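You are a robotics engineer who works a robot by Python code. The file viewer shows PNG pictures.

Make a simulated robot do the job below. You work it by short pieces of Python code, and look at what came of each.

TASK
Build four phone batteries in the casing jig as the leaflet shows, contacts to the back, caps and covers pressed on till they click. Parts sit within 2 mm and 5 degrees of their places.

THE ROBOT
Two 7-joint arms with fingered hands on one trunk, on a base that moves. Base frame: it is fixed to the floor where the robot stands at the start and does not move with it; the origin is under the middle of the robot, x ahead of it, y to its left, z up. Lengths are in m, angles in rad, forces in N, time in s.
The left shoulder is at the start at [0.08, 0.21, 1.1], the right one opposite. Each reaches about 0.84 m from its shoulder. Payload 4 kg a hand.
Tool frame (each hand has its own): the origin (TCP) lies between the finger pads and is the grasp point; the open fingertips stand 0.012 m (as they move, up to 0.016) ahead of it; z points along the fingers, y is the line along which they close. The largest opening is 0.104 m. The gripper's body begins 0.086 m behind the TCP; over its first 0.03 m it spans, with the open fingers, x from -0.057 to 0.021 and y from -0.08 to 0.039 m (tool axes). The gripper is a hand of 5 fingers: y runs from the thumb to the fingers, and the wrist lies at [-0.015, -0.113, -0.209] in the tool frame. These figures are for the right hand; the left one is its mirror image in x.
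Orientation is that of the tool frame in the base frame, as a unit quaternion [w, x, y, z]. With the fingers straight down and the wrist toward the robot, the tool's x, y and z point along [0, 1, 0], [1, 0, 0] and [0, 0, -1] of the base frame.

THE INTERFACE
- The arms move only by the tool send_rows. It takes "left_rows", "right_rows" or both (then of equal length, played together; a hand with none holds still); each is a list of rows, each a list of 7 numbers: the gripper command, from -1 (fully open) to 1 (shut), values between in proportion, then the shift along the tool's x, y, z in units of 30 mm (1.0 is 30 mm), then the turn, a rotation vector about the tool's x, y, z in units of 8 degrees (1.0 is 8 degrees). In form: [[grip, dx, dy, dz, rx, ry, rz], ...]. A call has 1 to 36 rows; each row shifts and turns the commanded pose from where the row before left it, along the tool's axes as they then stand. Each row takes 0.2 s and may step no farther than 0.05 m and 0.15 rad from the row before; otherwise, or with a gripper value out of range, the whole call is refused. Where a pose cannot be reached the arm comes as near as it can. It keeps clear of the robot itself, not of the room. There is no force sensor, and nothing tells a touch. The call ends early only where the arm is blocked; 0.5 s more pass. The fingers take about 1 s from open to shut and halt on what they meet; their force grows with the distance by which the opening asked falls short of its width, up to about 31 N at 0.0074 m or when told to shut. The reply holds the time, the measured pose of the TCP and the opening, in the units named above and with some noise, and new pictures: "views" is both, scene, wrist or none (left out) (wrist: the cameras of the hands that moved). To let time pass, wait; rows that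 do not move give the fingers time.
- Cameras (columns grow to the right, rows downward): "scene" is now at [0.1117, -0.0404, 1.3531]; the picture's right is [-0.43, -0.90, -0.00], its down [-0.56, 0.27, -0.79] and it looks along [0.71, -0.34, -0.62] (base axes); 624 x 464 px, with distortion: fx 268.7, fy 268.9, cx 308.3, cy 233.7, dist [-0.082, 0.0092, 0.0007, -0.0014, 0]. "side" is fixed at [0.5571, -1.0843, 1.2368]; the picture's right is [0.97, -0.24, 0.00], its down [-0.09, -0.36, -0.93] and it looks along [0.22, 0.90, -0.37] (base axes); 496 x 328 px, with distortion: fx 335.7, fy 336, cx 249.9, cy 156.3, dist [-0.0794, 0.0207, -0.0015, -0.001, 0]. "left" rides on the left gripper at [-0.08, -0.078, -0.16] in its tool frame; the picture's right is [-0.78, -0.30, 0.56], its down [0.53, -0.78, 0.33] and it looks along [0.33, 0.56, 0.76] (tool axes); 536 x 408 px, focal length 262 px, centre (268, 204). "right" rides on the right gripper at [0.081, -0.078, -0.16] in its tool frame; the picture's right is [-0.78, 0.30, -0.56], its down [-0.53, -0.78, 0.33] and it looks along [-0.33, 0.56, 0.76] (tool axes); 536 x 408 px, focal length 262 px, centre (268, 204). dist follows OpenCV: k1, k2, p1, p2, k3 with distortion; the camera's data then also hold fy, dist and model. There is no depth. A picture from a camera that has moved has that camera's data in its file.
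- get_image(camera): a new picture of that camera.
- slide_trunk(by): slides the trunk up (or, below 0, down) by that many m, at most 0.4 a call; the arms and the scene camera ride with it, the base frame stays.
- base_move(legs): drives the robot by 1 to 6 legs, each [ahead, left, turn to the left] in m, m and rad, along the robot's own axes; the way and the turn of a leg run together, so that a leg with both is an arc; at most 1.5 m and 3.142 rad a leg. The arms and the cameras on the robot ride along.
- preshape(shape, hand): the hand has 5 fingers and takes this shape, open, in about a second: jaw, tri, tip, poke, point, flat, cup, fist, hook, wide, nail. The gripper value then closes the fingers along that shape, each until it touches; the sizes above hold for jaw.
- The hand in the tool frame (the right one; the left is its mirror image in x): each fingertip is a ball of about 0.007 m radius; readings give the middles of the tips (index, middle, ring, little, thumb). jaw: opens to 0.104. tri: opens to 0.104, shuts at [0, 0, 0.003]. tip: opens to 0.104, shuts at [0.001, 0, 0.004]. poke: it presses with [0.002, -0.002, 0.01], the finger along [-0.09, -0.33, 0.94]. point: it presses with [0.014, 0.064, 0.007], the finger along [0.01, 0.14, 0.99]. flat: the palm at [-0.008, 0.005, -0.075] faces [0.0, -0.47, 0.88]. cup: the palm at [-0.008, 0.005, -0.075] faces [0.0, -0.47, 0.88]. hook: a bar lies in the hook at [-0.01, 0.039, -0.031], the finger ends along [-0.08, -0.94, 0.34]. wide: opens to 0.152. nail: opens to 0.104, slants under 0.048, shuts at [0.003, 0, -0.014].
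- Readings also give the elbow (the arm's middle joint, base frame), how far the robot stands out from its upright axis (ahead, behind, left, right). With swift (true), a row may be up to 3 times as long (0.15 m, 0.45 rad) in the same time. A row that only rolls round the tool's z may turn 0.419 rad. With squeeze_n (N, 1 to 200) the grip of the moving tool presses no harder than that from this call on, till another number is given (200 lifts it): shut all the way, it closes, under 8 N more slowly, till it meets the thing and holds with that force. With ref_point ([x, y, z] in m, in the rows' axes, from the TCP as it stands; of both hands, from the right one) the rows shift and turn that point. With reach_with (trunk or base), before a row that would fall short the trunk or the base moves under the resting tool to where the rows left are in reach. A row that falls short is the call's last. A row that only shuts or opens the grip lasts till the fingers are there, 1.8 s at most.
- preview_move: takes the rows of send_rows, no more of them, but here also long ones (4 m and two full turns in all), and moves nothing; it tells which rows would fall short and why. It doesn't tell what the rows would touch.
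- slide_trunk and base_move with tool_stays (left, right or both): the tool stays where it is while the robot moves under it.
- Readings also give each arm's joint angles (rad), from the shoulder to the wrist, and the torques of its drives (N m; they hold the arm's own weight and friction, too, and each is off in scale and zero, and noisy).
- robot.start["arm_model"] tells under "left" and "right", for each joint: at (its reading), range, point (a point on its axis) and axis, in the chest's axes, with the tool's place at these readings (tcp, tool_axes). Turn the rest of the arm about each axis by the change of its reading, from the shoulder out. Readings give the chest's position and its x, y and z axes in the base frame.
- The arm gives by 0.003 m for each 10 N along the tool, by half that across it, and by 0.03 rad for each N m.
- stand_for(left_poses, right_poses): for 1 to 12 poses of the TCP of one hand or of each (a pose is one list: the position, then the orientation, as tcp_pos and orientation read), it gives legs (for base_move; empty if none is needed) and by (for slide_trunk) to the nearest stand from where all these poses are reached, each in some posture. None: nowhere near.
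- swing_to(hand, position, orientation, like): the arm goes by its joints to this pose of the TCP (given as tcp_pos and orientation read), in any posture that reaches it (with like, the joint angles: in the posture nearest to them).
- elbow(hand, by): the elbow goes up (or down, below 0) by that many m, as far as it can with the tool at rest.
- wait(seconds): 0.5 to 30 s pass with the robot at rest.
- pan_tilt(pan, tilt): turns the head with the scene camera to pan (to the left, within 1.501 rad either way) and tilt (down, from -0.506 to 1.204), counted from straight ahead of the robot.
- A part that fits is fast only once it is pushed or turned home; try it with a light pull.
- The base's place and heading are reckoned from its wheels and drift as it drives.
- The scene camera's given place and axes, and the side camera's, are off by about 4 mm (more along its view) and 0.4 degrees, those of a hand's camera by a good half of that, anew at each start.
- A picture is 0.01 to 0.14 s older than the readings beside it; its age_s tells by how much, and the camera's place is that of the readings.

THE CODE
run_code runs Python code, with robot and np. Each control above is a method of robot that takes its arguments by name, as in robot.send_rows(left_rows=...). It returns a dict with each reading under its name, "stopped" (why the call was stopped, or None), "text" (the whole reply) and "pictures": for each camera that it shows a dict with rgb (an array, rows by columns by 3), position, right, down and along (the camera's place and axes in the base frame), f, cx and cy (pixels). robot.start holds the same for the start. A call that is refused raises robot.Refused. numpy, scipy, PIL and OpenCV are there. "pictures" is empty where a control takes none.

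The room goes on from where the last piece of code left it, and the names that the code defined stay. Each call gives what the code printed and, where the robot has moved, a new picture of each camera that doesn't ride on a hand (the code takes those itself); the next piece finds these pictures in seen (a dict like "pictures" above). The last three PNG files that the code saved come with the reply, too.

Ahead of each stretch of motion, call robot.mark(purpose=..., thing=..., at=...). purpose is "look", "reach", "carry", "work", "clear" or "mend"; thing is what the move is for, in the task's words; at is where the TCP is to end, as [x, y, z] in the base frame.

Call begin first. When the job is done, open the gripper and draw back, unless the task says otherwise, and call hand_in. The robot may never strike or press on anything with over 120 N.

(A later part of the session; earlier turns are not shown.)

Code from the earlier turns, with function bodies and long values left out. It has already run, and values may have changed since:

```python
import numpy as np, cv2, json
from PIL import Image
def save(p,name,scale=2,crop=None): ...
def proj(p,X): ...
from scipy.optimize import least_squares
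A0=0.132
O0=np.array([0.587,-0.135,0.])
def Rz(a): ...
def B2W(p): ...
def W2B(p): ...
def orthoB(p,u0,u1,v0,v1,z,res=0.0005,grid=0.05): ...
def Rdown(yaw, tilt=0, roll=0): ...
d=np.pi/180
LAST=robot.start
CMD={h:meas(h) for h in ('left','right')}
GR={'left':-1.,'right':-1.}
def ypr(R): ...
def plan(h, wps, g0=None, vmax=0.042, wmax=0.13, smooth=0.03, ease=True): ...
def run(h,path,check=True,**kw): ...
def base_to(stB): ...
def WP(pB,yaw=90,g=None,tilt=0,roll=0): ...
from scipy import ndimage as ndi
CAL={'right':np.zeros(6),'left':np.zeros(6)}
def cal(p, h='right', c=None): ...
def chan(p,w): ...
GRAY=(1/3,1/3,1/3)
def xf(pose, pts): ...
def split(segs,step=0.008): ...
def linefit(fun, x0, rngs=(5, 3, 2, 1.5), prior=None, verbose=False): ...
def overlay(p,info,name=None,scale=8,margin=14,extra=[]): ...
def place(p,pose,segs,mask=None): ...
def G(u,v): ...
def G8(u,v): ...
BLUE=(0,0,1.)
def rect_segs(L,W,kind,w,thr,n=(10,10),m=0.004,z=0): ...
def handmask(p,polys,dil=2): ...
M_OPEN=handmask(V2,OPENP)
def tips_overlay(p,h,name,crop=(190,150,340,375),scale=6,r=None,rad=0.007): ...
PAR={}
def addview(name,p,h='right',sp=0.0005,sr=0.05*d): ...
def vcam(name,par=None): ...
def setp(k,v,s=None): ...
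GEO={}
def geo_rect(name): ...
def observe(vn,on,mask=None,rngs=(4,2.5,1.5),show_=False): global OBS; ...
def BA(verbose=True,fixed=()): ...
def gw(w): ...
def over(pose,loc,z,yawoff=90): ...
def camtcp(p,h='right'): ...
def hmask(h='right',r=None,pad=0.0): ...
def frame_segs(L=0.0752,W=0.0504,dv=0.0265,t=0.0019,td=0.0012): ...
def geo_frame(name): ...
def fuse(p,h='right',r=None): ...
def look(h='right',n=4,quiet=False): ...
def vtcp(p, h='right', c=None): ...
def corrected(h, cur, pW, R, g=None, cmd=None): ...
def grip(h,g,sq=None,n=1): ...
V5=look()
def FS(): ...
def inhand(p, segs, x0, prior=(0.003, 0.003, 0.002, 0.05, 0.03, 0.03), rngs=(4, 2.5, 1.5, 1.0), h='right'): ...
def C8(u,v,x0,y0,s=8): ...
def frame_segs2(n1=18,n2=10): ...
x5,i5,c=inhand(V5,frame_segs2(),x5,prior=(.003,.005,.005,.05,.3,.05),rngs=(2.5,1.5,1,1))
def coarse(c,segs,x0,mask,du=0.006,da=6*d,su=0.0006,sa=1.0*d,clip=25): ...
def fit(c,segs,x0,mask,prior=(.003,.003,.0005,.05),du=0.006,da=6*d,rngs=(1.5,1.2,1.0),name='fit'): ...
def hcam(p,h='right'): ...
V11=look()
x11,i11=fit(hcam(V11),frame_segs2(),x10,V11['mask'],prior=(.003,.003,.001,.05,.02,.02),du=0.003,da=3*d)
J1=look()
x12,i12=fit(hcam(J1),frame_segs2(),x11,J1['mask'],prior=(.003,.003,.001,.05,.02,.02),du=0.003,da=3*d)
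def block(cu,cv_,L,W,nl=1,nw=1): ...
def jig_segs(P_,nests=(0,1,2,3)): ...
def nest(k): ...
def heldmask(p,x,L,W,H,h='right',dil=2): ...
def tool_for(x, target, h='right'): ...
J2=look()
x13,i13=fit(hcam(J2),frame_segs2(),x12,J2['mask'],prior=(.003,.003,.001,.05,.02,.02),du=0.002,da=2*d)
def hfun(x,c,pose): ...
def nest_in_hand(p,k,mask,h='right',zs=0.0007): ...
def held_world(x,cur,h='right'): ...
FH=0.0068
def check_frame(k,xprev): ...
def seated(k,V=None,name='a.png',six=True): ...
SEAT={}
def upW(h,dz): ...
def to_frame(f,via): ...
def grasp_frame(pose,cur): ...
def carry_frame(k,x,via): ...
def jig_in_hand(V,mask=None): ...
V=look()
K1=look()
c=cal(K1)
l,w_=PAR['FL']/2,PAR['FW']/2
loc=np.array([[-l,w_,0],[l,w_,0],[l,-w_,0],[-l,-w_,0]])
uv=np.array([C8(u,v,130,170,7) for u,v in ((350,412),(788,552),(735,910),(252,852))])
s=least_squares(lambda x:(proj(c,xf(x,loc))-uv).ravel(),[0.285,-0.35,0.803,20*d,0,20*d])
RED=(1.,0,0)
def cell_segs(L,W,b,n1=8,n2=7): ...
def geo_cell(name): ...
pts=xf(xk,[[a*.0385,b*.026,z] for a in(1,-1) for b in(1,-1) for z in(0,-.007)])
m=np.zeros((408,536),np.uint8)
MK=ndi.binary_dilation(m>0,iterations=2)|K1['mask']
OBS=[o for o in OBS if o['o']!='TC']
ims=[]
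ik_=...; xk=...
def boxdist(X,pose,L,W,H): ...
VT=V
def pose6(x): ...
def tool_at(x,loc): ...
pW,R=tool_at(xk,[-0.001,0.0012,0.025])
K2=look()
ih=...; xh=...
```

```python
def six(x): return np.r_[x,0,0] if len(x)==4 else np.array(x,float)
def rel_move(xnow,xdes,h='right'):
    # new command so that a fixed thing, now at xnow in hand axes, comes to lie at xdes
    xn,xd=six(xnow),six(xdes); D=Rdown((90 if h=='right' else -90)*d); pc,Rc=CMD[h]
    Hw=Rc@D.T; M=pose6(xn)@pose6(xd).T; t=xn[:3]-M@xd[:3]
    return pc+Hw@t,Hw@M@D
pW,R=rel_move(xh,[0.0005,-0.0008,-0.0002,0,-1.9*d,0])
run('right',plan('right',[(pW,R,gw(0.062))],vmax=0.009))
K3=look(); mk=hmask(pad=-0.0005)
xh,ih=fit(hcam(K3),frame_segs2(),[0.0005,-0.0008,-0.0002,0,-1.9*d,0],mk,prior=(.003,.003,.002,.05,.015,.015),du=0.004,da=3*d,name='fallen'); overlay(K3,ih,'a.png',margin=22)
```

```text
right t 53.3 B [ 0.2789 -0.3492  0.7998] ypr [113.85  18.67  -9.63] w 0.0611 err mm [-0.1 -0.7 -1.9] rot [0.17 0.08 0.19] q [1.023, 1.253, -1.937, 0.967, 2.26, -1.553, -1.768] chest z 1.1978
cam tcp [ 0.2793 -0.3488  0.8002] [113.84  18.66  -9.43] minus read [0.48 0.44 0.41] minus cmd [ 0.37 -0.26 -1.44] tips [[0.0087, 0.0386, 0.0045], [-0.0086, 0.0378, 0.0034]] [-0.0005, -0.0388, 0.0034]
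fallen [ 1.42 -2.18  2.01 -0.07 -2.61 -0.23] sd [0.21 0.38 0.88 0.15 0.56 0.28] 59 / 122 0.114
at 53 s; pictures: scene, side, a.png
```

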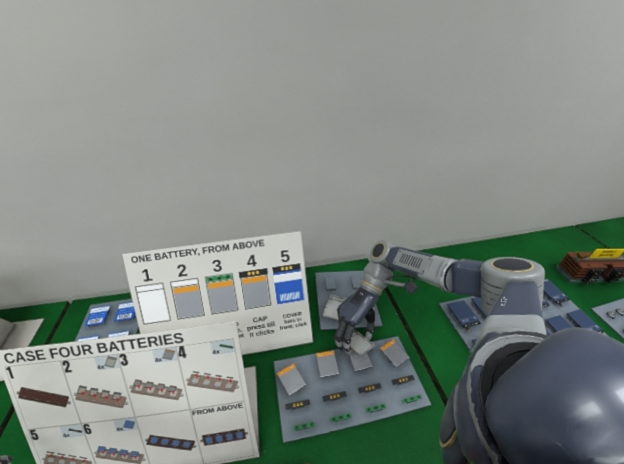

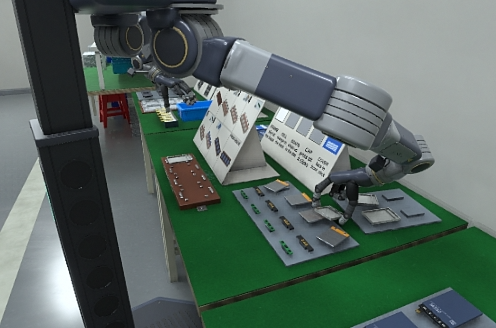

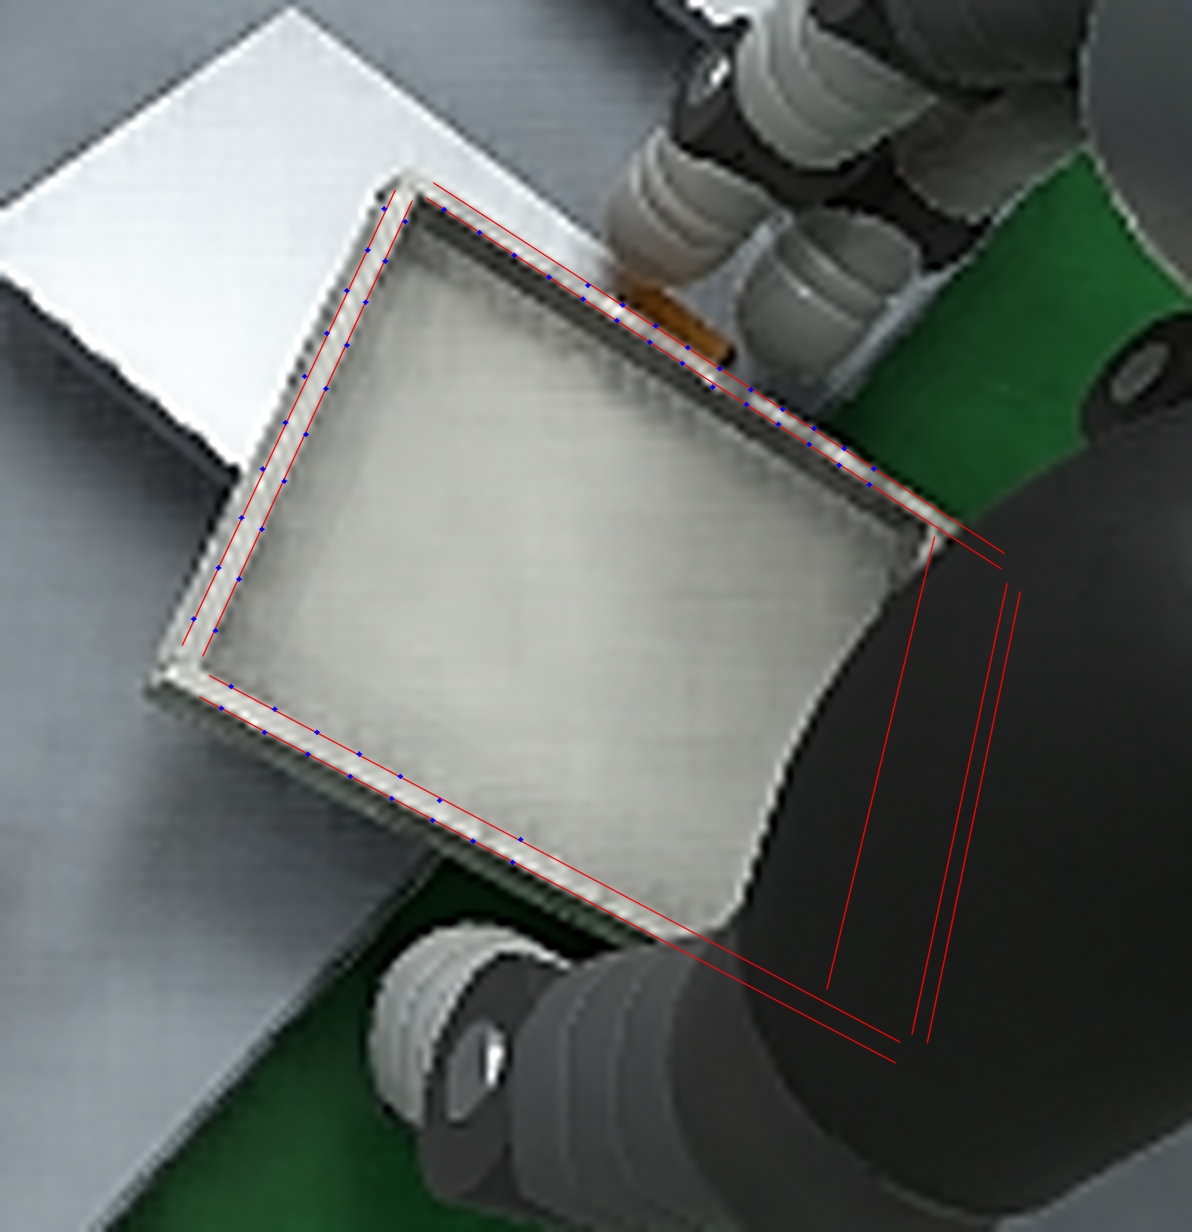

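```python
p,R=CMD['right']; run('right',[(p-R[:,2]*0.0012-R[:,1]*0.0005,R,GR['right'])])
K4=look(); mk=hmask(pad=-0.0005)
xh,ih=fit(hcam(K4),frame_segs2(),[0.001,-0.001,0,0,-2.2*d,0],mk,prior=(.003,.003,.002,.05,.005,.005),du=0.003,da=2*d,name='fallen')
assert -0.0008<xh[2]<0.0016
grip('right',1,5)
K5=look(); K5['mask']=hmask(pad=-0.0015)
xh,ih=fit(hcam(K5),frame_segs2(),xh,K5['mask'],prior=(.003,.003,.001,.05,.015,.015),du=0.003,da=3*d,name='held')
p,R=CMD['right']; run('right',plan('right',[(p+[0,0,0.012],R),WP([0.275,-0.345,0.842],102,None)],vmax=0.02,wmax=0.09))
K6=look(); K6['mask']=hmask(pad=-0.0015)
xh,ih=fit(hcam(K6),frame_segs2(),xh,K6['mask'],prior=(.003,.003,.001,.05,.02,.02),du=0.003,da=3*d,name='held'); overlay(K6,ih,'a.png',margin=22)
```

```text
right t 54.0 B [ 0.2808 -0.349   0.8005] ypr [113.85  18.67  -9.63] w 0.0611 err mm [ 1.2  0.  -2.2] rot [0.17 0.08 0.19] q [1.023, 1.253, -1.936, 0.965, 2.258, -1.555, -1.768] chest z 1.1978
cam tcp [ 0.2799 -0.3491  0.8007] [113.79  18.65  -9.44] minus read [-0.87 -0.12  0.23] minus cmd [ 0.37 -0.09 -1.97] tips [[0.0087, 0.0386, 0.0045], [-0.0086, 0.0378, 0.0034]] [-0.0005, -0.0388, 0.0034]
fallen [ 1.3  -1.52  0.86  0.11 -2.32  0.03] sd [0.09 0.16 0.34 0.09 0.21 0.15] 59 / 122 0.113
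right t 55.1 B [ 0.2807 -0.3492  0.8005] ypr [113.85  18.67  -9.63] w 0.0487 err mm [ 1.1 -0.2 -2.2] rot [0.17 0.08 0.19] q [1.023, 1.253, -1.936, 0.965, 2.258, -1.555, -1.768] chest z 1.1978
cam tcp [ 0.279  -0.3507  0.8002] [113.79  18.79  -9.57] minus read [-1.72 -1.51 -0.32] minus cmd [-0.61 -1.67 -2.52] tips [[0.009, 0.0314, 0.0039], [-0.0088, 0.0313, 0.0033]] [0.0003, -0.0322, 0.0033]
held [ 2.32 -1.28  2.2  -1.58 -1.35 -2.06] sd [0.21 0.39 0.87 0.15 0.57 0.28] 40 / 122 0.104
right t 57.0 B [ 0.2764 -0.3451  0.8413] ypr [102.25  -0.06  -0.34] w 0.0479 err mm [ 1.4 -0.1 -0.7] rot [0.34 0.01 0.25] q [1.365, 1.389, -1.918, 1.541, 2.089, -1.124, -1.569] chest z 1.1968
cam tcp [ 0.2774 -0.3458  0.8422] [102.3    0.04  -0.22] minus read [ 1.01 -0.67  0.85] minus cmd [ 2.39 -0.75  0.15] tips [[0.009, 0.0314, 0.0039], [-0.0088, 0.0313, 0.0033]] [0.0003, -0.0322, 0.0033]
held [ 2.08 -1.57  1.65 -1.78 -0.97 -3.47] sd [0.15 0.27 0.62 0.11 0.42 0.22] 40 / 122 0.105
at 57 s; pictures: scene, side, a.png
```

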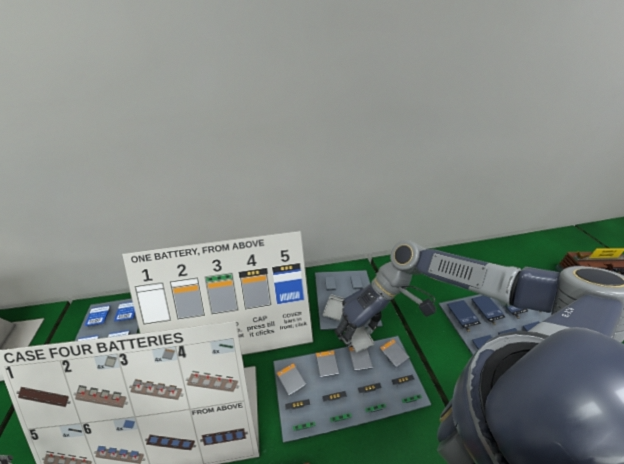

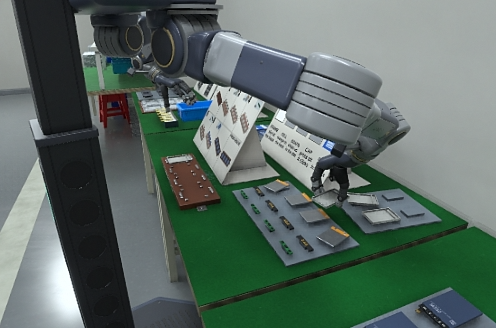

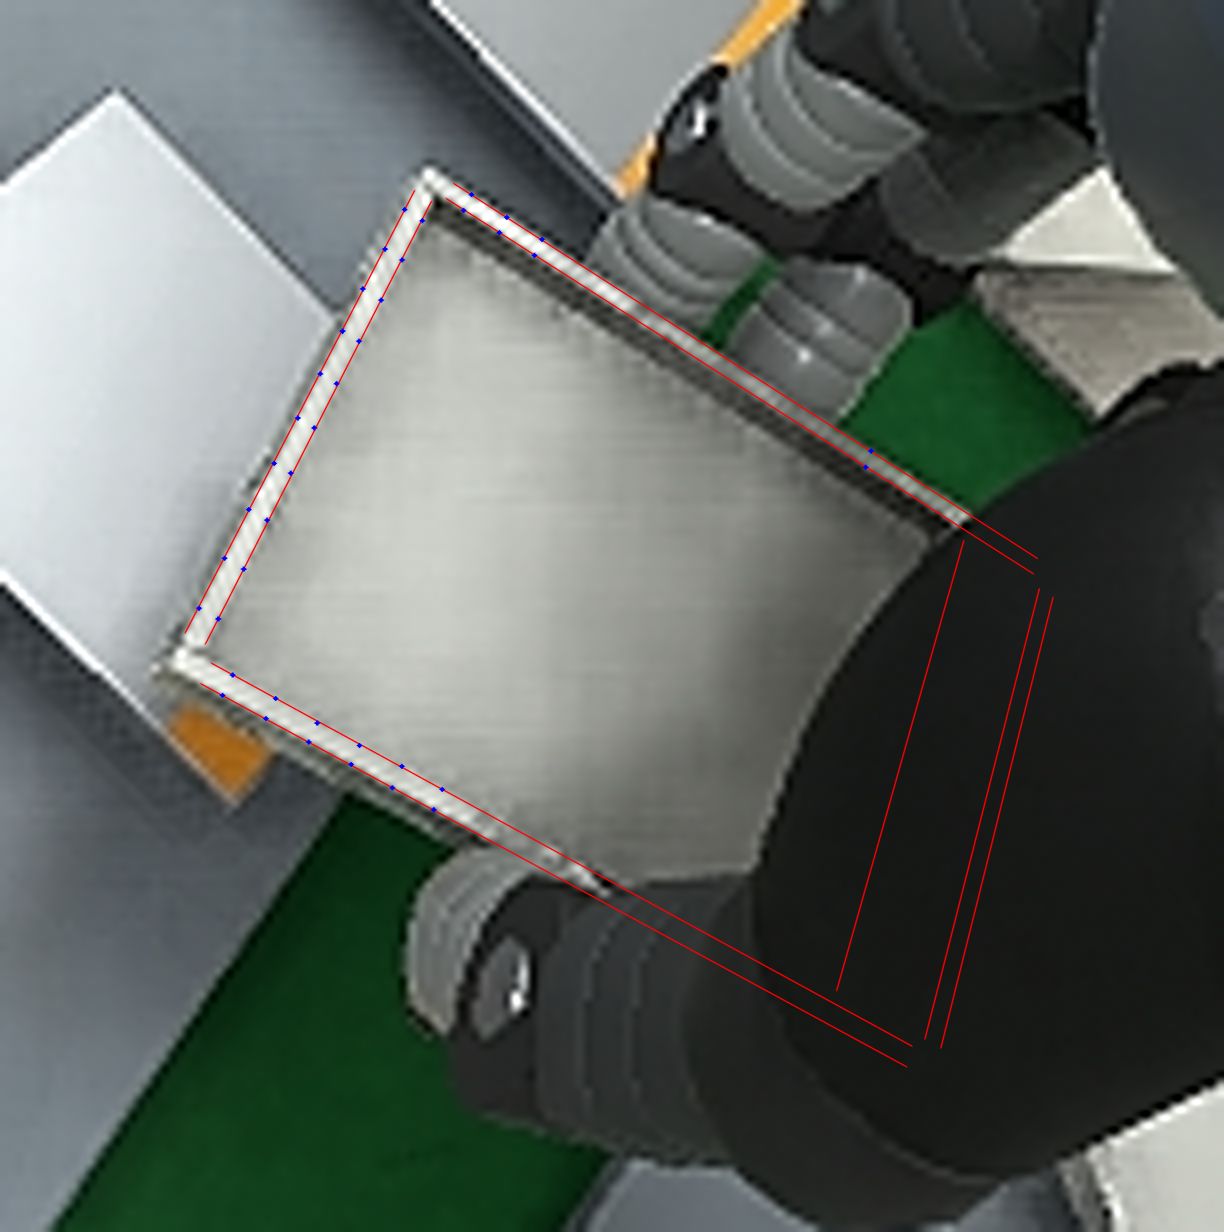

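```python
ZC=0.0068  # TCP above the locators' tops when the fingertips touch the plate
def check_frame(k,xprev):
    V=look(); V['mask']=hmask(pad=-0.0015)
    x,i=fit(hcam(V),frame_segs2(),xprev,V['mask'],prior=(.003,.003,.001,.05,.02,.02),du=0.002,da=2*d,name='held')
    n,cur,info,c=nest_in_hand(V,k,heldmask(V,x,0.077,0.052,0.007))
    e=held_world(x,cur)-n; print('frame - nest',(e*[1e3,1e3,1e3,1/d]).round(2),'tcp over contact',round((cur[0][2]-n[2]-ZC)*1e3,2)); return V,x,n,cur,e
def carry_frame(k,x,via,lift=0.035,vmax=0.036):
    xh=six(x).copy()
    t=nest(k); t[2]+=ZC+0.0065+xh[2]; pW,R=tool_for(xh,t); pW=pW-B2W([0.001,0,0])+O0
    robot.mark(purpose='carry',thing='frame to nest %d'%(k+1),at=(pW-[0,0,0.006]).tolist())
    run('right',plan('right',([upW('right',lift)] if lift else [])+via+[(pW+[0,0,0.025],R),(pW,R)],smooth=0.018,vmax=vmax))
    return check_frame(k,x)
V,x,n,cur,e=carry_frame(1,xh,[WP([0.09,-0.20,0.85],92),WP([-0.005,-0.07,0.845],92)],lift=0)
save(V,'b.png',6,(150,130,340,370))
```

```text
right t 61.3 B [-0.0042  0.0401  0.8121] ypr [92.34  3.23 -1.2 ] w 0.0473 err mm [ 2.  -1.4 -2.4] rot [ 0.24 -0.23  0.27] q [0.307, 0.236, -1.527, 1.894, 0.33, -1.232, -0.038] chest z 1.1984
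cam tcp [-0.005   0.0393  0.8131] [92.38  3.16 -1.04] minus read [-0.8  -0.76  0.95] minus cmd [ 1.16 -2.17 -1.5 ] tips [[0.009, 0.0314, 0.0039], [-0.0088, 0.0313, 0.0033]] [0.0003, -0.0322, 0.0033]
held [ 2.27 -1.37  1.46 -1.62 -0.99 -3.41] sd [0.14 0.24 0.55 0.11 0.38 0.21] 38 / 122 0.095
jig [ -3.56  -1.54 800.65   0.42] sd [0.04 0.05 0.12 0.03] 43 / 128 0.193
frame - nest [ 1.72 -2.57 13.23  0.33] tcp over contact 5.13
at 61 s; pictures: scene, side, b.png
```

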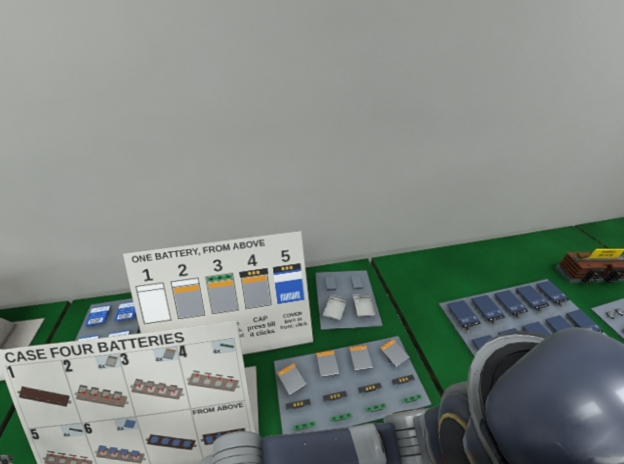

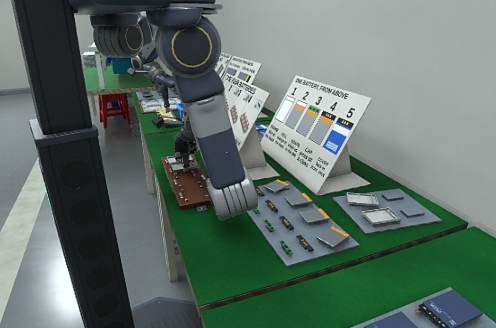

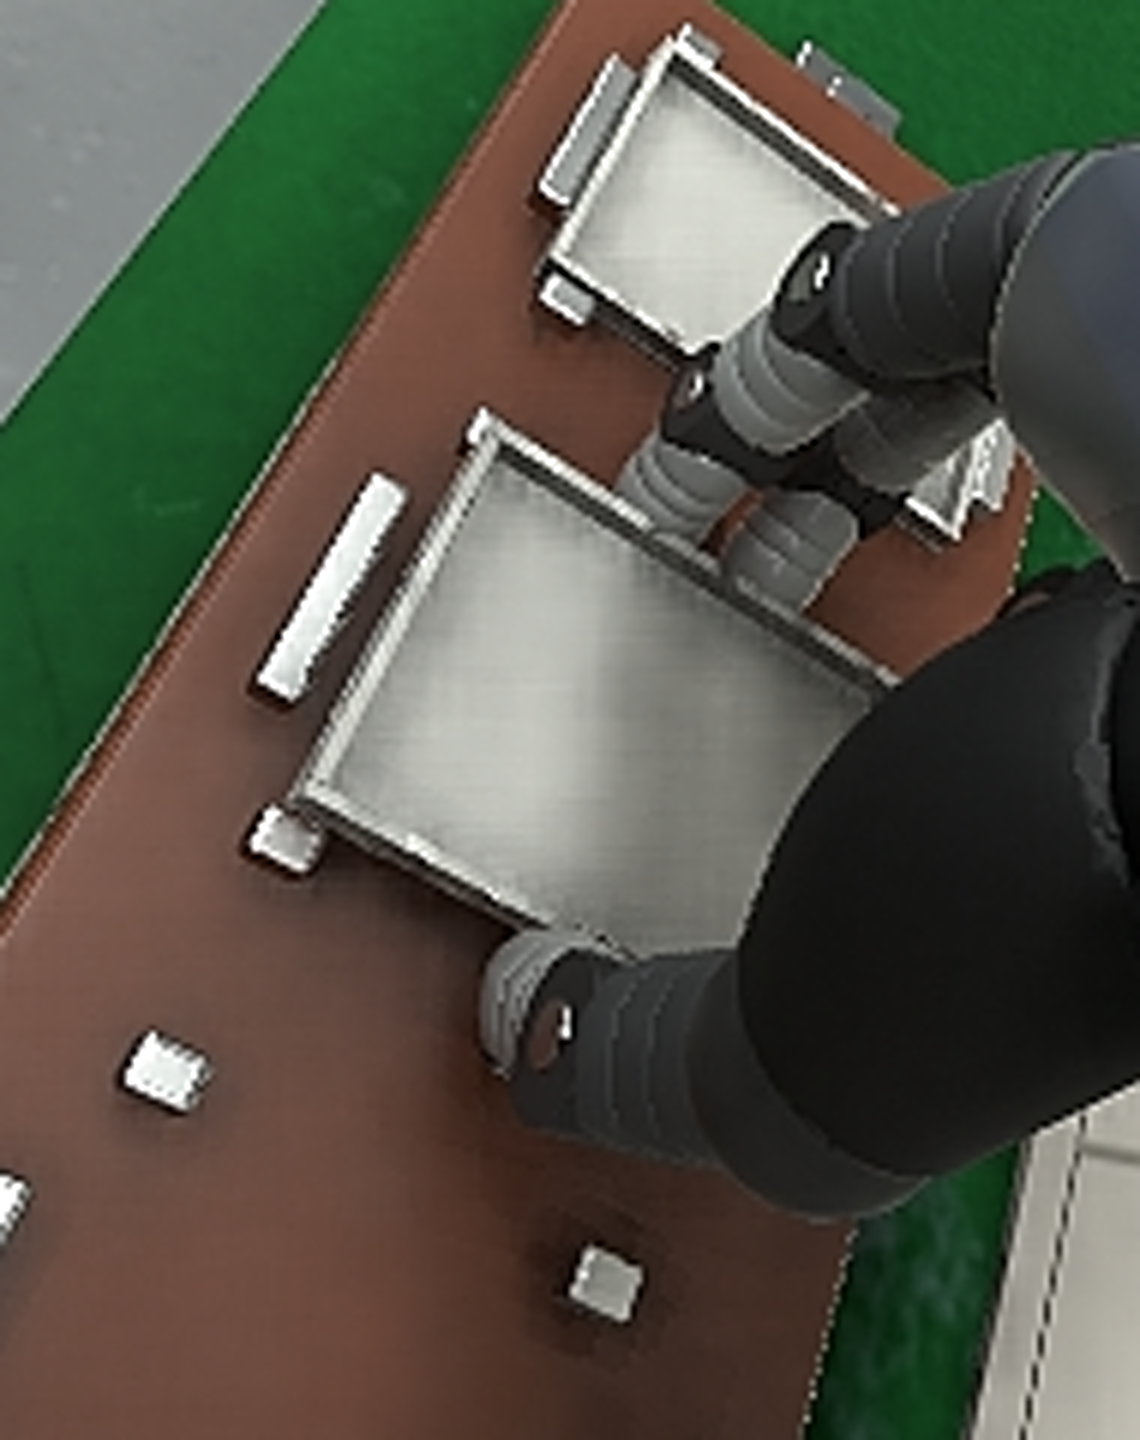

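```python
def settle_frame(k,x,n,cur,gap=0.0007):
    t=n.copy(); t[1]-=0.0003; pW,R=tool_for(six(x),t); pW[2]=n[2]+ZC+gap; w=corrected('right',cur,pW,R); dz=CMD['right'][0][2]-w[0][2]
    run('right',[(w[0]+[0,0,0.6*dz],w[1],1.),(w[0],w[1],1.)])
    return check_frame(k,x)
V,x,n,cur,e=settle_frame(1,x,n,cur,0.001); save(V,'b.png',6,(150,130,340,370))
```

```text
right t 62.0 B [-0.0058  0.0435  0.8094] ypr [91.77  3.71 -1.11] w 0.0473 err mm [ 2.  -0.2 -1. ] rot [ 0.25  0.02 -0.01] q [0.281, 0.236, -1.51, 1.874, 0.328, -1.215, -0.021] chest z 1.1984
cam tcp [-0.0046  0.0436  0.8089] [91.8   3.61 -1.1 ] minus read [ 1.24  0.06 -0.53] minus cmd [ 3.25 -0.18 -1.55] tips [[0.009, 0.0314, 0.0039], [-0.0088, 0.0313, 0.0033]] [0.0003, -0.0322, 0.0033]
held [ 2.28 -1.37  1.46 -1.66 -0.93 -3.52] sd [0.14 0.24 0.54 0.11 0.37 0.21] 40 / 122 0.097
jig [ -2.26  -1.74 800.92   0.37] sd [0.06 0.06 0.16 0.04] 38 / 128 0.212
frame - nest [-0.26  1.46  9.5  -0.23] tcp over contact 1.41
at 62 s; pictures: scene, side, b.png
```

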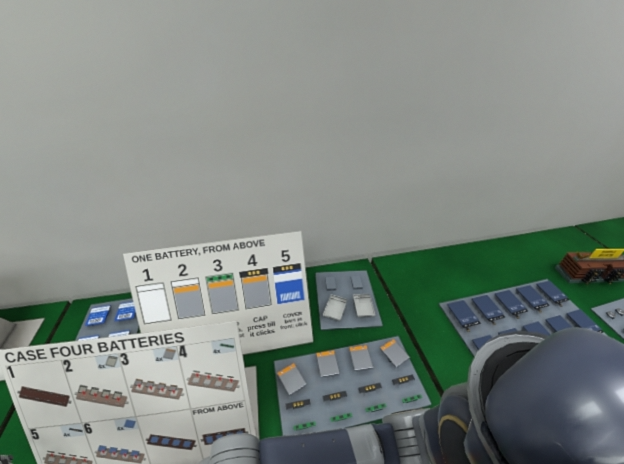

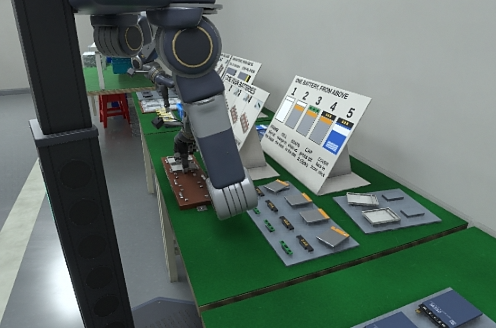

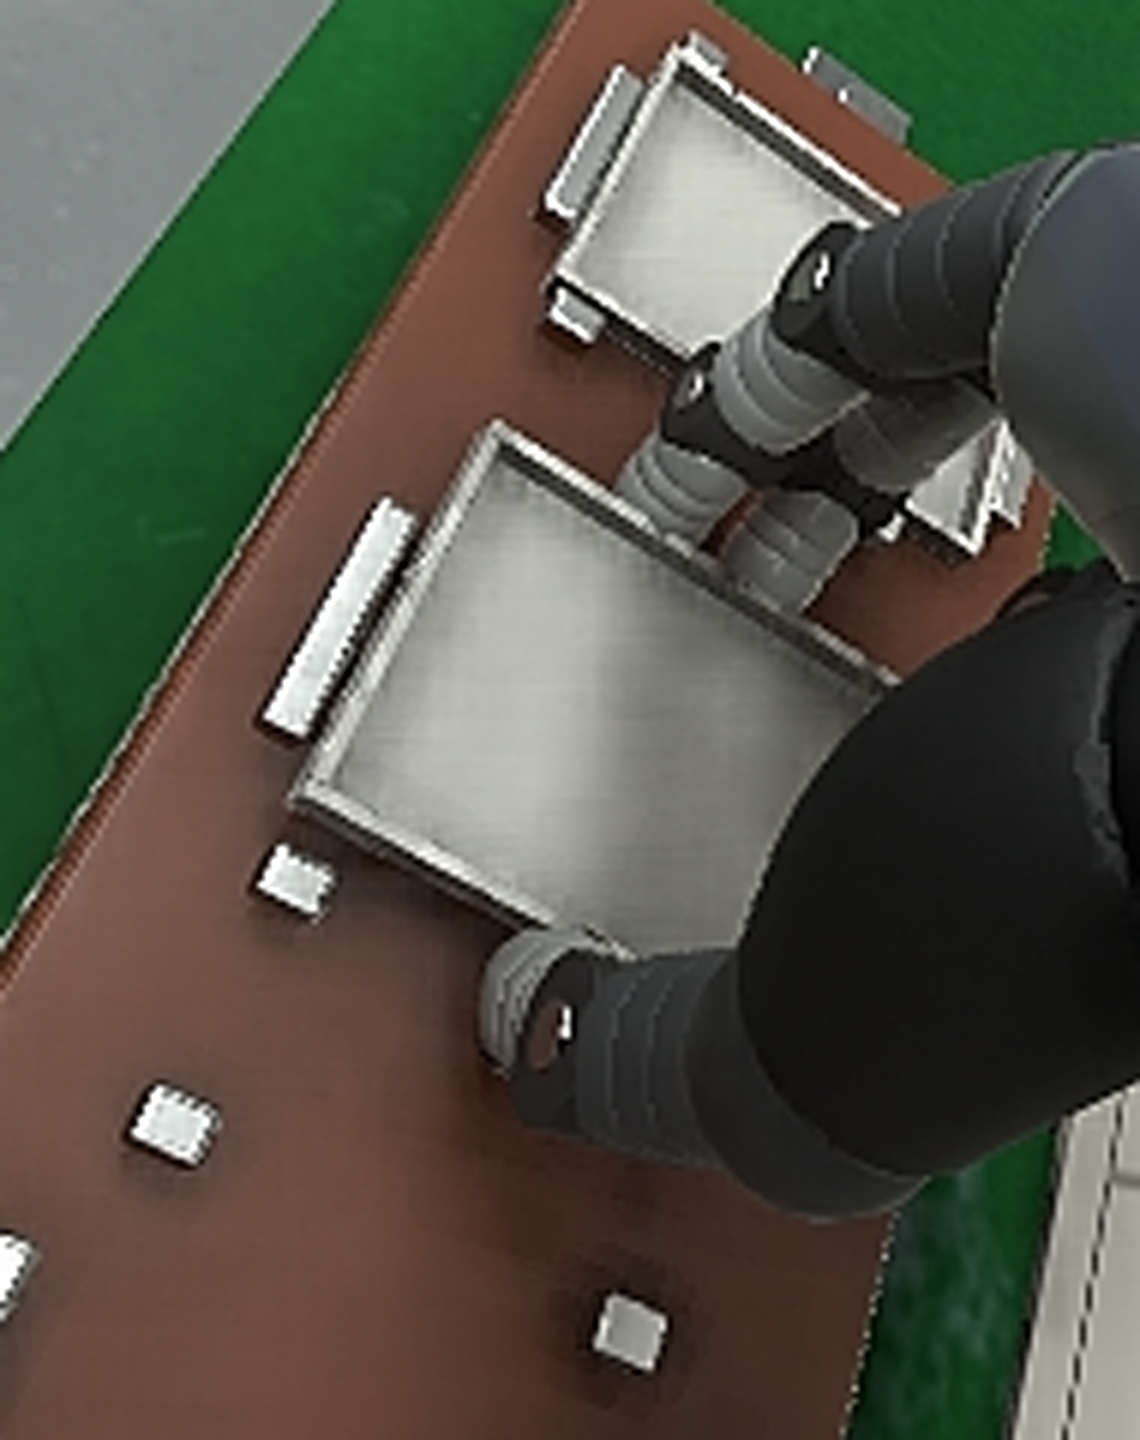

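```python
def nudge(h,du,dv,dz=0,da=0,g=None):
    p,R=CMD[h]; run(h,[(p+Rz(A0)@[du,dv,dz],Rz(da)@R,GR[h] if g is None else g)],check=False)
nudge('right',0.0003,-0.0016,-0.0004,0.2*d)
V,x,n,cur,e=check_frame(1,x)
```

```text
right t 62.7 B [-0.0059  0.0421  0.8097] ypr [91.77  3.71 -0.99] w 0.0473 err mm [ 1.6 -0.  -0.3] rot [ 0.14  0.02 -0.2 ] q [0.297, 0.229, -1.52, 1.878, 0.325, -1.216, -0.028] chest z 1.1984
cam tcp [-0.0067  0.0425  0.8088] [91.8   3.84 -1.15] minus read [-0.8   0.37 -0.94] minus cmd [ 0.82  0.33 -1.26] tips [[0.009, 0.0314, 0.0039], [-0.0088, 0.0313, 0.0033]] [0.0003, -0.0322, 0.0033]
held [ 2.3  -1.35  1.43 -1.67 -0.91 -3.55] sd [0.14 0.24 0.55 0.11 0.37 0.21] 38 / 122 0.094
jig [ -3.14  -1.74 801.01   0.36] sd [0.05 0.06 0.15 0.03] 40 / 128 0.199
frame - nest [-0.47  0.23  9.47 -0.24] tcp over contact 1.42
at 63 s; pictures: scene, side
```

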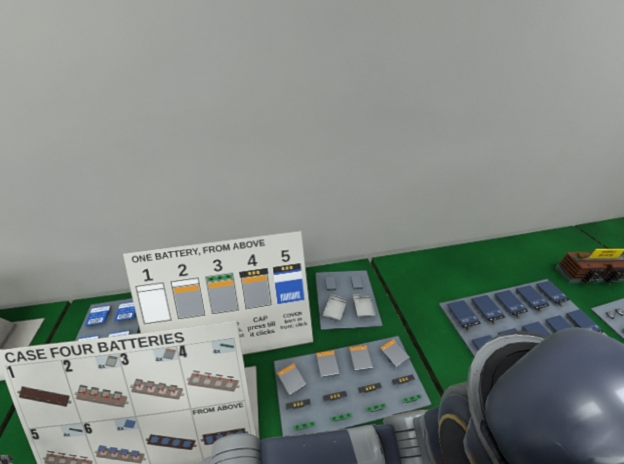

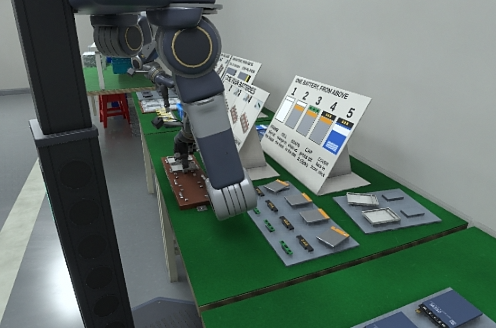

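```python
nudge('right',0.0006,-0.0004,0.0,0.2*d)
V,x,n,cur,e=check_frame(1,x)
assert abs(e[0])<0.0007 and abs(e[1])<0.0007
robot.mark(purpose='clear',thing='frame 2',at=B2W([-0.008,0.043,0.84]).tolist())
grip('right',gw(0.060))
V,x,n=seated(1); SEAT['F',1]=x[:4]-n
```

```text
right t 63.4 B [-0.0061  0.0412  0.8104] ypr [92.46  3.7  -1.13] w 0.0473 err mm [ 0.8 -0.6  0.4] rot [0.28 0.01 0.28] q [0.298, 0.234, -1.522, 1.881, 0.337, -1.22, -0.038] chest z 1.1984
cam tcp [-0.007   0.0404  0.8093] [92.42  3.77 -1.06] minus read [-0.89 -0.74 -1.07] minus cmd [-0.1  -1.36 -0.69] tips [[0.009, 0.0314, 0.0039], [-0.0088, 0.0313, 0.0033]] [0.0003, -0.0322, 0.0033]
held [ 2.37 -1.16  1.2  -1.54 -0.67 -3.67] sd [0.16 0.28 0.64 0.13 0.44 0.25] 39 / 122 0.115
jig [ -3.35  -2.21 801.02   0.41] sd [0.05 0.06 0.14 0.03] 40 / 128 0.206
frame - nest [-0.44 -0.6   9.86  0.49] tcp over contact 2.04
right t 64.7 B [-0.0059  0.0414  0.8101] ypr [92.46  3.81 -1.14] w 0.0604 err mm [ 1.  -0.4  0.1] rot [0.28 0.13 0.28] q [0.298, 0.234, -1.52, 1.88, 0.337, -1.22, -0.038] chest z 1.1984
cam tcp [-0.0068  0.0407  0.809 ] [92.4   3.78 -1.06] minus read [-0.89 -0.78 -1.09] minus cmd [ 0.14 -1.13 -1.01] tips [[0.0093, 0.0371, 0.0037], [-0.0087, 0.0375, 0.0043]] [0.0003, -0.0378, 0.0027]
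frame [ -3.99  39.84 802.41   0.4 ] sd [0.03 0.06 0.11 0.05] 59 / 122 0.092
frame6 [ -4.01  39.78 802.54   0.39  -0.1   -0.03] sd [0.15 0.43 0.99 0.13 0.66 0.26] 59 / 122 0.099
jig [ -3.41  -2.18 801.2    0.44] sd [0.05 0.05 0.14 0.03] 42 / 128 0.182
frame - nest [-0.26 -0.56  1.34 -0.06]
at 65 s; pictures: scene, side, a.png
```

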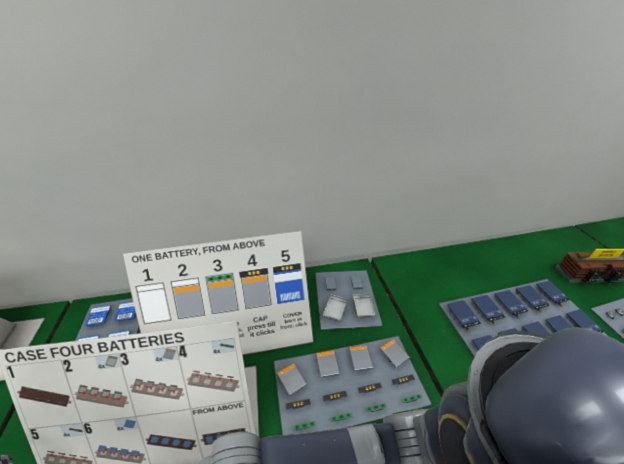

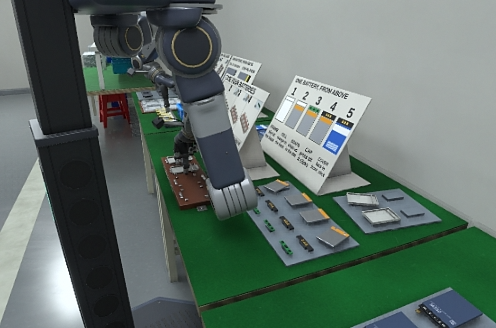

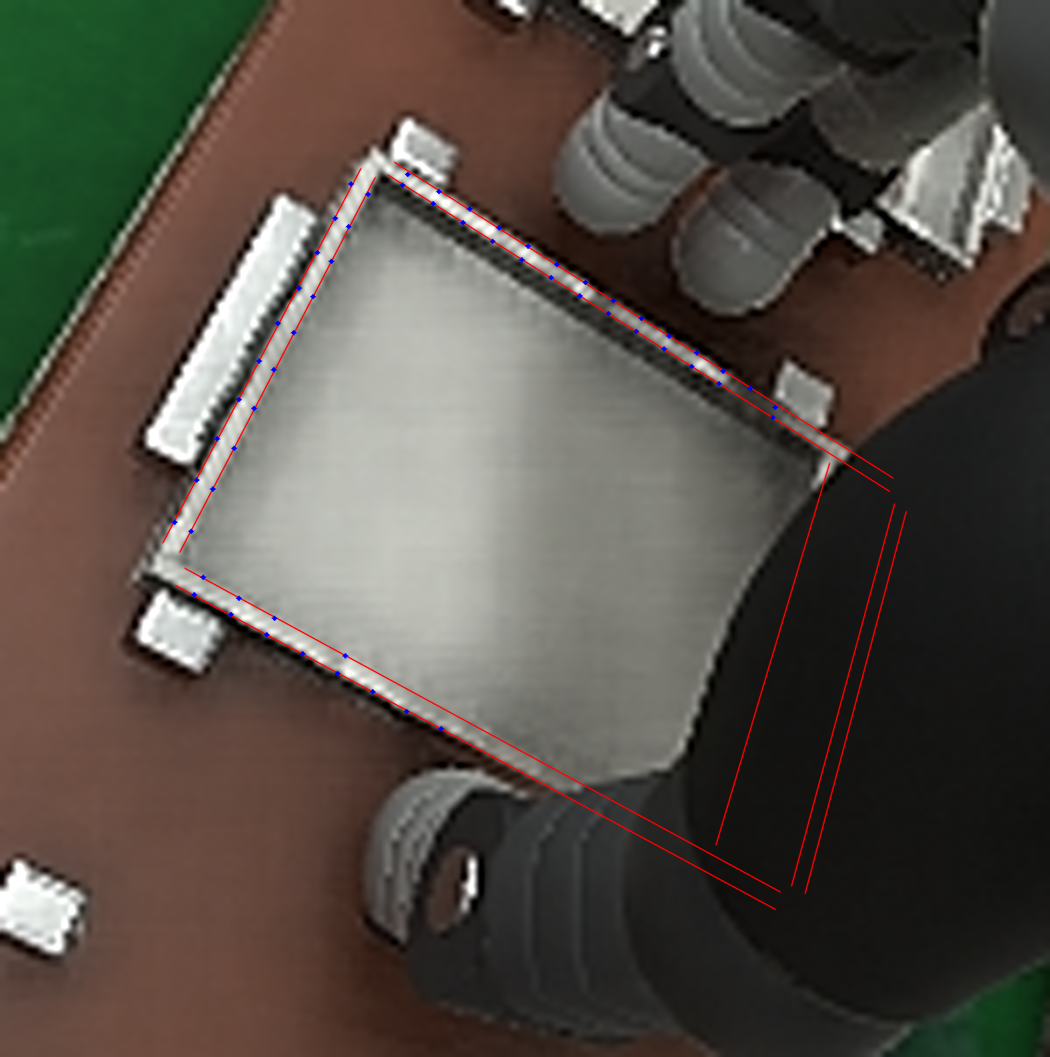

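```python
def grasp_frame(pose,cur,zt=0.0004):
    pB,yw=over(pose,(-0.005,0.001),pose[2]-zt+0.0005); w=WP(pB,yw)
    run('right',plan('right',[corrected('right',cur,w[0],w[1],gw(0.061))],vmax=0.013))
    for it in range(2):
        V=look(); x,i=fit(hcam(V),frame_segs2(),[0.005,-0.001,zt,0],V['mask'],prior=(.003,.003,.002,.05),du=0.003,da=3*d,name='open')
        if -0.0004<x[2]<0.0017: break
        assert it==0,'height off'
        nudge('right',0,0,x[2]-zt-0.0002)
    grip('right',1,5)
    V=look(); V['mask']=hmask(pad=-0.0015)
    x,i=fit(hcam(V),frame_segs2(),np.r_[x,0,0],V['mask'],prior=(.003,.003,.001,.05,.02,.02),du=0.003,da=3*d,name='held'); return x
V,pose,cur=to_frame('F4',[WP([-0.005,-0.07,0.85],90),WP([0.09,-0.21,0.855],90),WP([0.28,-0.36,0.85],85)])
x=grasp_frame(pose,cur)
```

```text
right t 68.8 B [ 0.3876 -0.4056  0.8265] ypr [81.29  0.12 -0.11] w 0.0627 err mm [ 1.9 -0.3  0.5] rot [0.13 0.1  0.02] q [1.222, 1.358, -1.874, 1.089, 2.217, -1.091, -1.552] chest z 1.2003
cam tcp [ 0.3876 -0.405   0.8256] [81.4   0.12  0.03] minus read [ 0.05  0.66 -0.91] minus cmd [ 1.9   0.36 -0.41] tips [[0.0092, 0.0392, 0.0043], [-0.0093, 0.038, 0.0039]] [-0.0002, -0.039, 0.0032]
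F4 [ 389.67 -407.15  800.01   -8.65] sd [0.05 0.06 0.14 0.06] 34 / 57 0.065
right t 70.6 B [ 0.3839 -0.4059  0.8007] ypr [81.29  0.12 -0.11] w 0.0619 err mm [ 0.9 -0.4  0.6] rot [0.18 0.21 0.02] q [1.22, 1.299, -1.88, 1.058, 2.183, -1.072, -1.583] chest z 1.2002
cam tcp [ 0.3846 -0.4071  0.8004] [81.35  0.06  0.11] minus read [ 0.63 -1.24 -0.34] minus cmd [ 1.55 -1.66  0.3 ] tips [[0.0092, 0.0392, 0.0043], [-0.0093, 0.038, 0.0039]] [-0.0002, -0.039, 0.0032]
open [ 6.13 -1.12  0.12 -0.01] sd [0.03 0.06 0.1  0.05] 56 / 122 0.067
right t 71.7 B [ 0.384  -0.4062  0.8007] ypr [81.29  0.11  0.  ] w 0.0484 err mm [ 1.  -0.7  0.6] rot [0.06 0.23 0.02] q [1.22, 1.299, -1.88, 1.056, 2.183, -1.072, -1.583] chest z 1.2002
cam tcp [ 0.3846 -0.4074  0.8004] [81.31  0.07  0.14] minus read [ 0.66 -1.27 -0.28] minus cmd [ 1.64 -2.    0.35] tips [[0.009, 0.0296, 0.004], [-0.0085, 0.0293, 0.0042]] [0.0007, -0.0332, 0.0024]
held [ 6.19 -2.02  0.4  -0.42  0.04  0.88] sd [0.13 0.24 0.54 0.12 0.36 0.25] 39 / 122 0.078
at 72 s; pictures: scene, side, a.png
```

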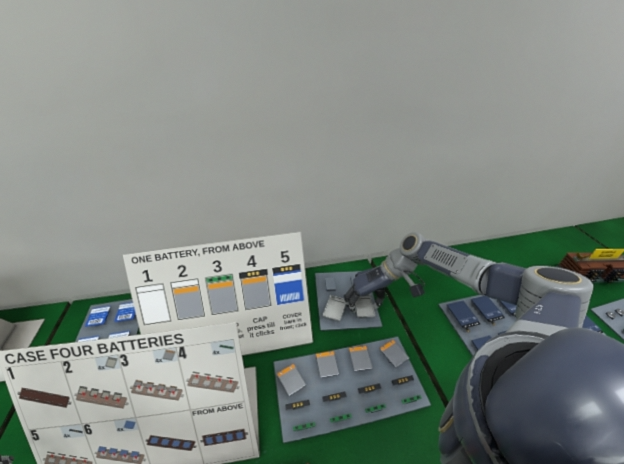

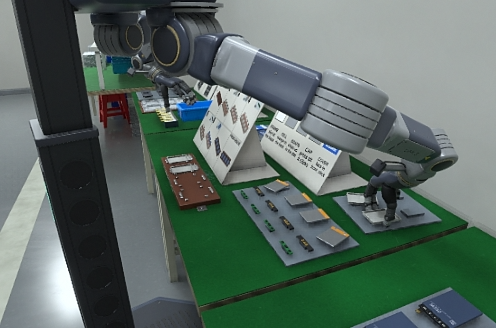

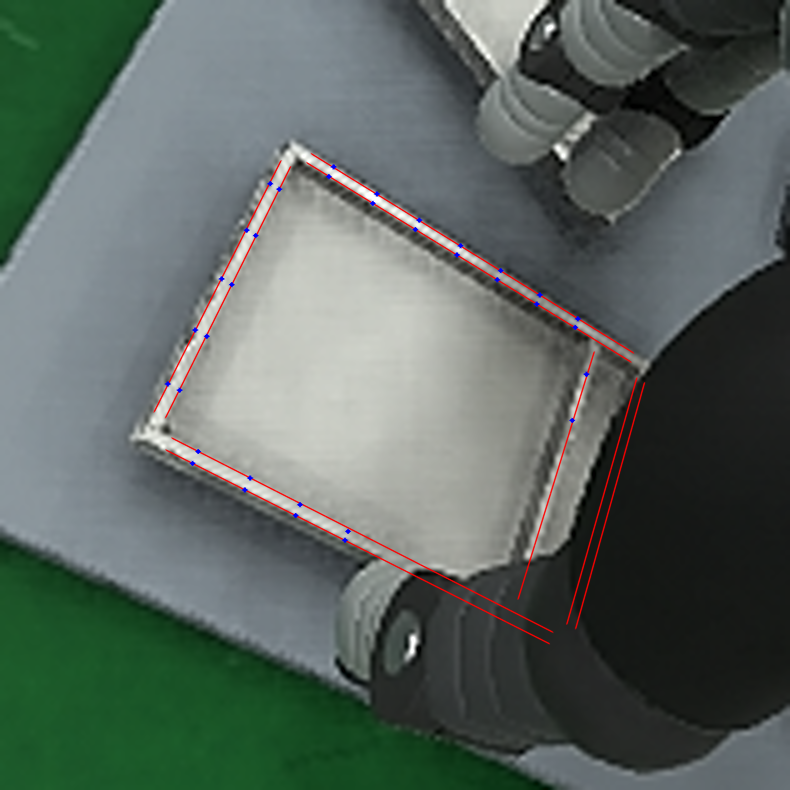

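```python
x0_=x.copy(); x0_[4:]*=0.5
V,x,n,cur,e=carry_frame(2,x0_,[WP([0.28,-0.36,0.845],86),WP([0.09,-0.20,0.848],90),WP([0.0,-0.09,0.842],90)])
assert LAST['right_gripper_width']>0.045
V,x,n,cur,e=settle_frame(2,x,n,cur,0.001); save(V,'b.png',6,(150,130,340,370))
```

```text
right t 76.4 B [-0.0084 -0.0442  0.8133] ypr [90.81 -0.36 -0.2 ] w 0.0475 err mm [ 1.3 -1.1 -1. ] rot [0.22 0.08 0.15] q [0.876, 0.518, -2.262, 2.145, 0.25, -1.147, 0.23] chest z 1.1972
cam tcp [-0.007  -0.0443  0.813 ] [90.87 -0.41 -0.03] minus read [ 1.4  -0.07 -0.29] minus cmd [ 2.73 -1.14 -1.33] tips [[0.009, 0.0296, 0.004], [-0.0085, 0.0293, 0.0042]] [0.0007, -0.0332, 0.0024]
held [ 6.14 -1.68  0.18 -0.34 -0.68  0.42] sd [0.15 0.28 0.62 0.14 0.41 0.26] 38 / 122 0.11
jig [ -3.42  -2.76 800.51   0.4 ] sd [0.04 0.04 0.08 0.02] 67 / 128 0.169
frame - nest [ 1.6  -0.53 12.87  0.11] tcp over contact 5.84
right t 77.1 B [-0.0097 -0.0439  0.8102] ypr [90.92 -0.5  -0.54] w 0.0475 err mm [ 1.7 -1.   0.7] rot [-0.02 -0.03  0.37] q [0.908, 0.517, -2.306, 2.136, 0.227, -1.119, 0.234] chest z 1.1979
cam tcp [-0.0092 -0.0438  0.8104] [90.74 -0.57 -0.55] minus read [0.45 0.08 0.16] minus cmd [ 2.11 -0.95  0.86] tips [[0.009, 0.0296, 0.004], [-0.0085, 0.0293, 0.0042]] [0.0007, -0.0332, 0.0024]
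held [ 6.12 -1.73  0.19 -0.38 -0.74  0.55] sd [0.14 0.25 0.54 0.12 0.36 0.24] 37 / 122 0.092
jig [ -2.63  -1.99 801.63   0.41] sd [0.06 0.06 0.12 0.02] 59 / 128 0.221
frame - nest [-0.97 -1.    8.88  0.03] tcp over contact 1.85
at 77 s; pictures: scene, side, b.png
```

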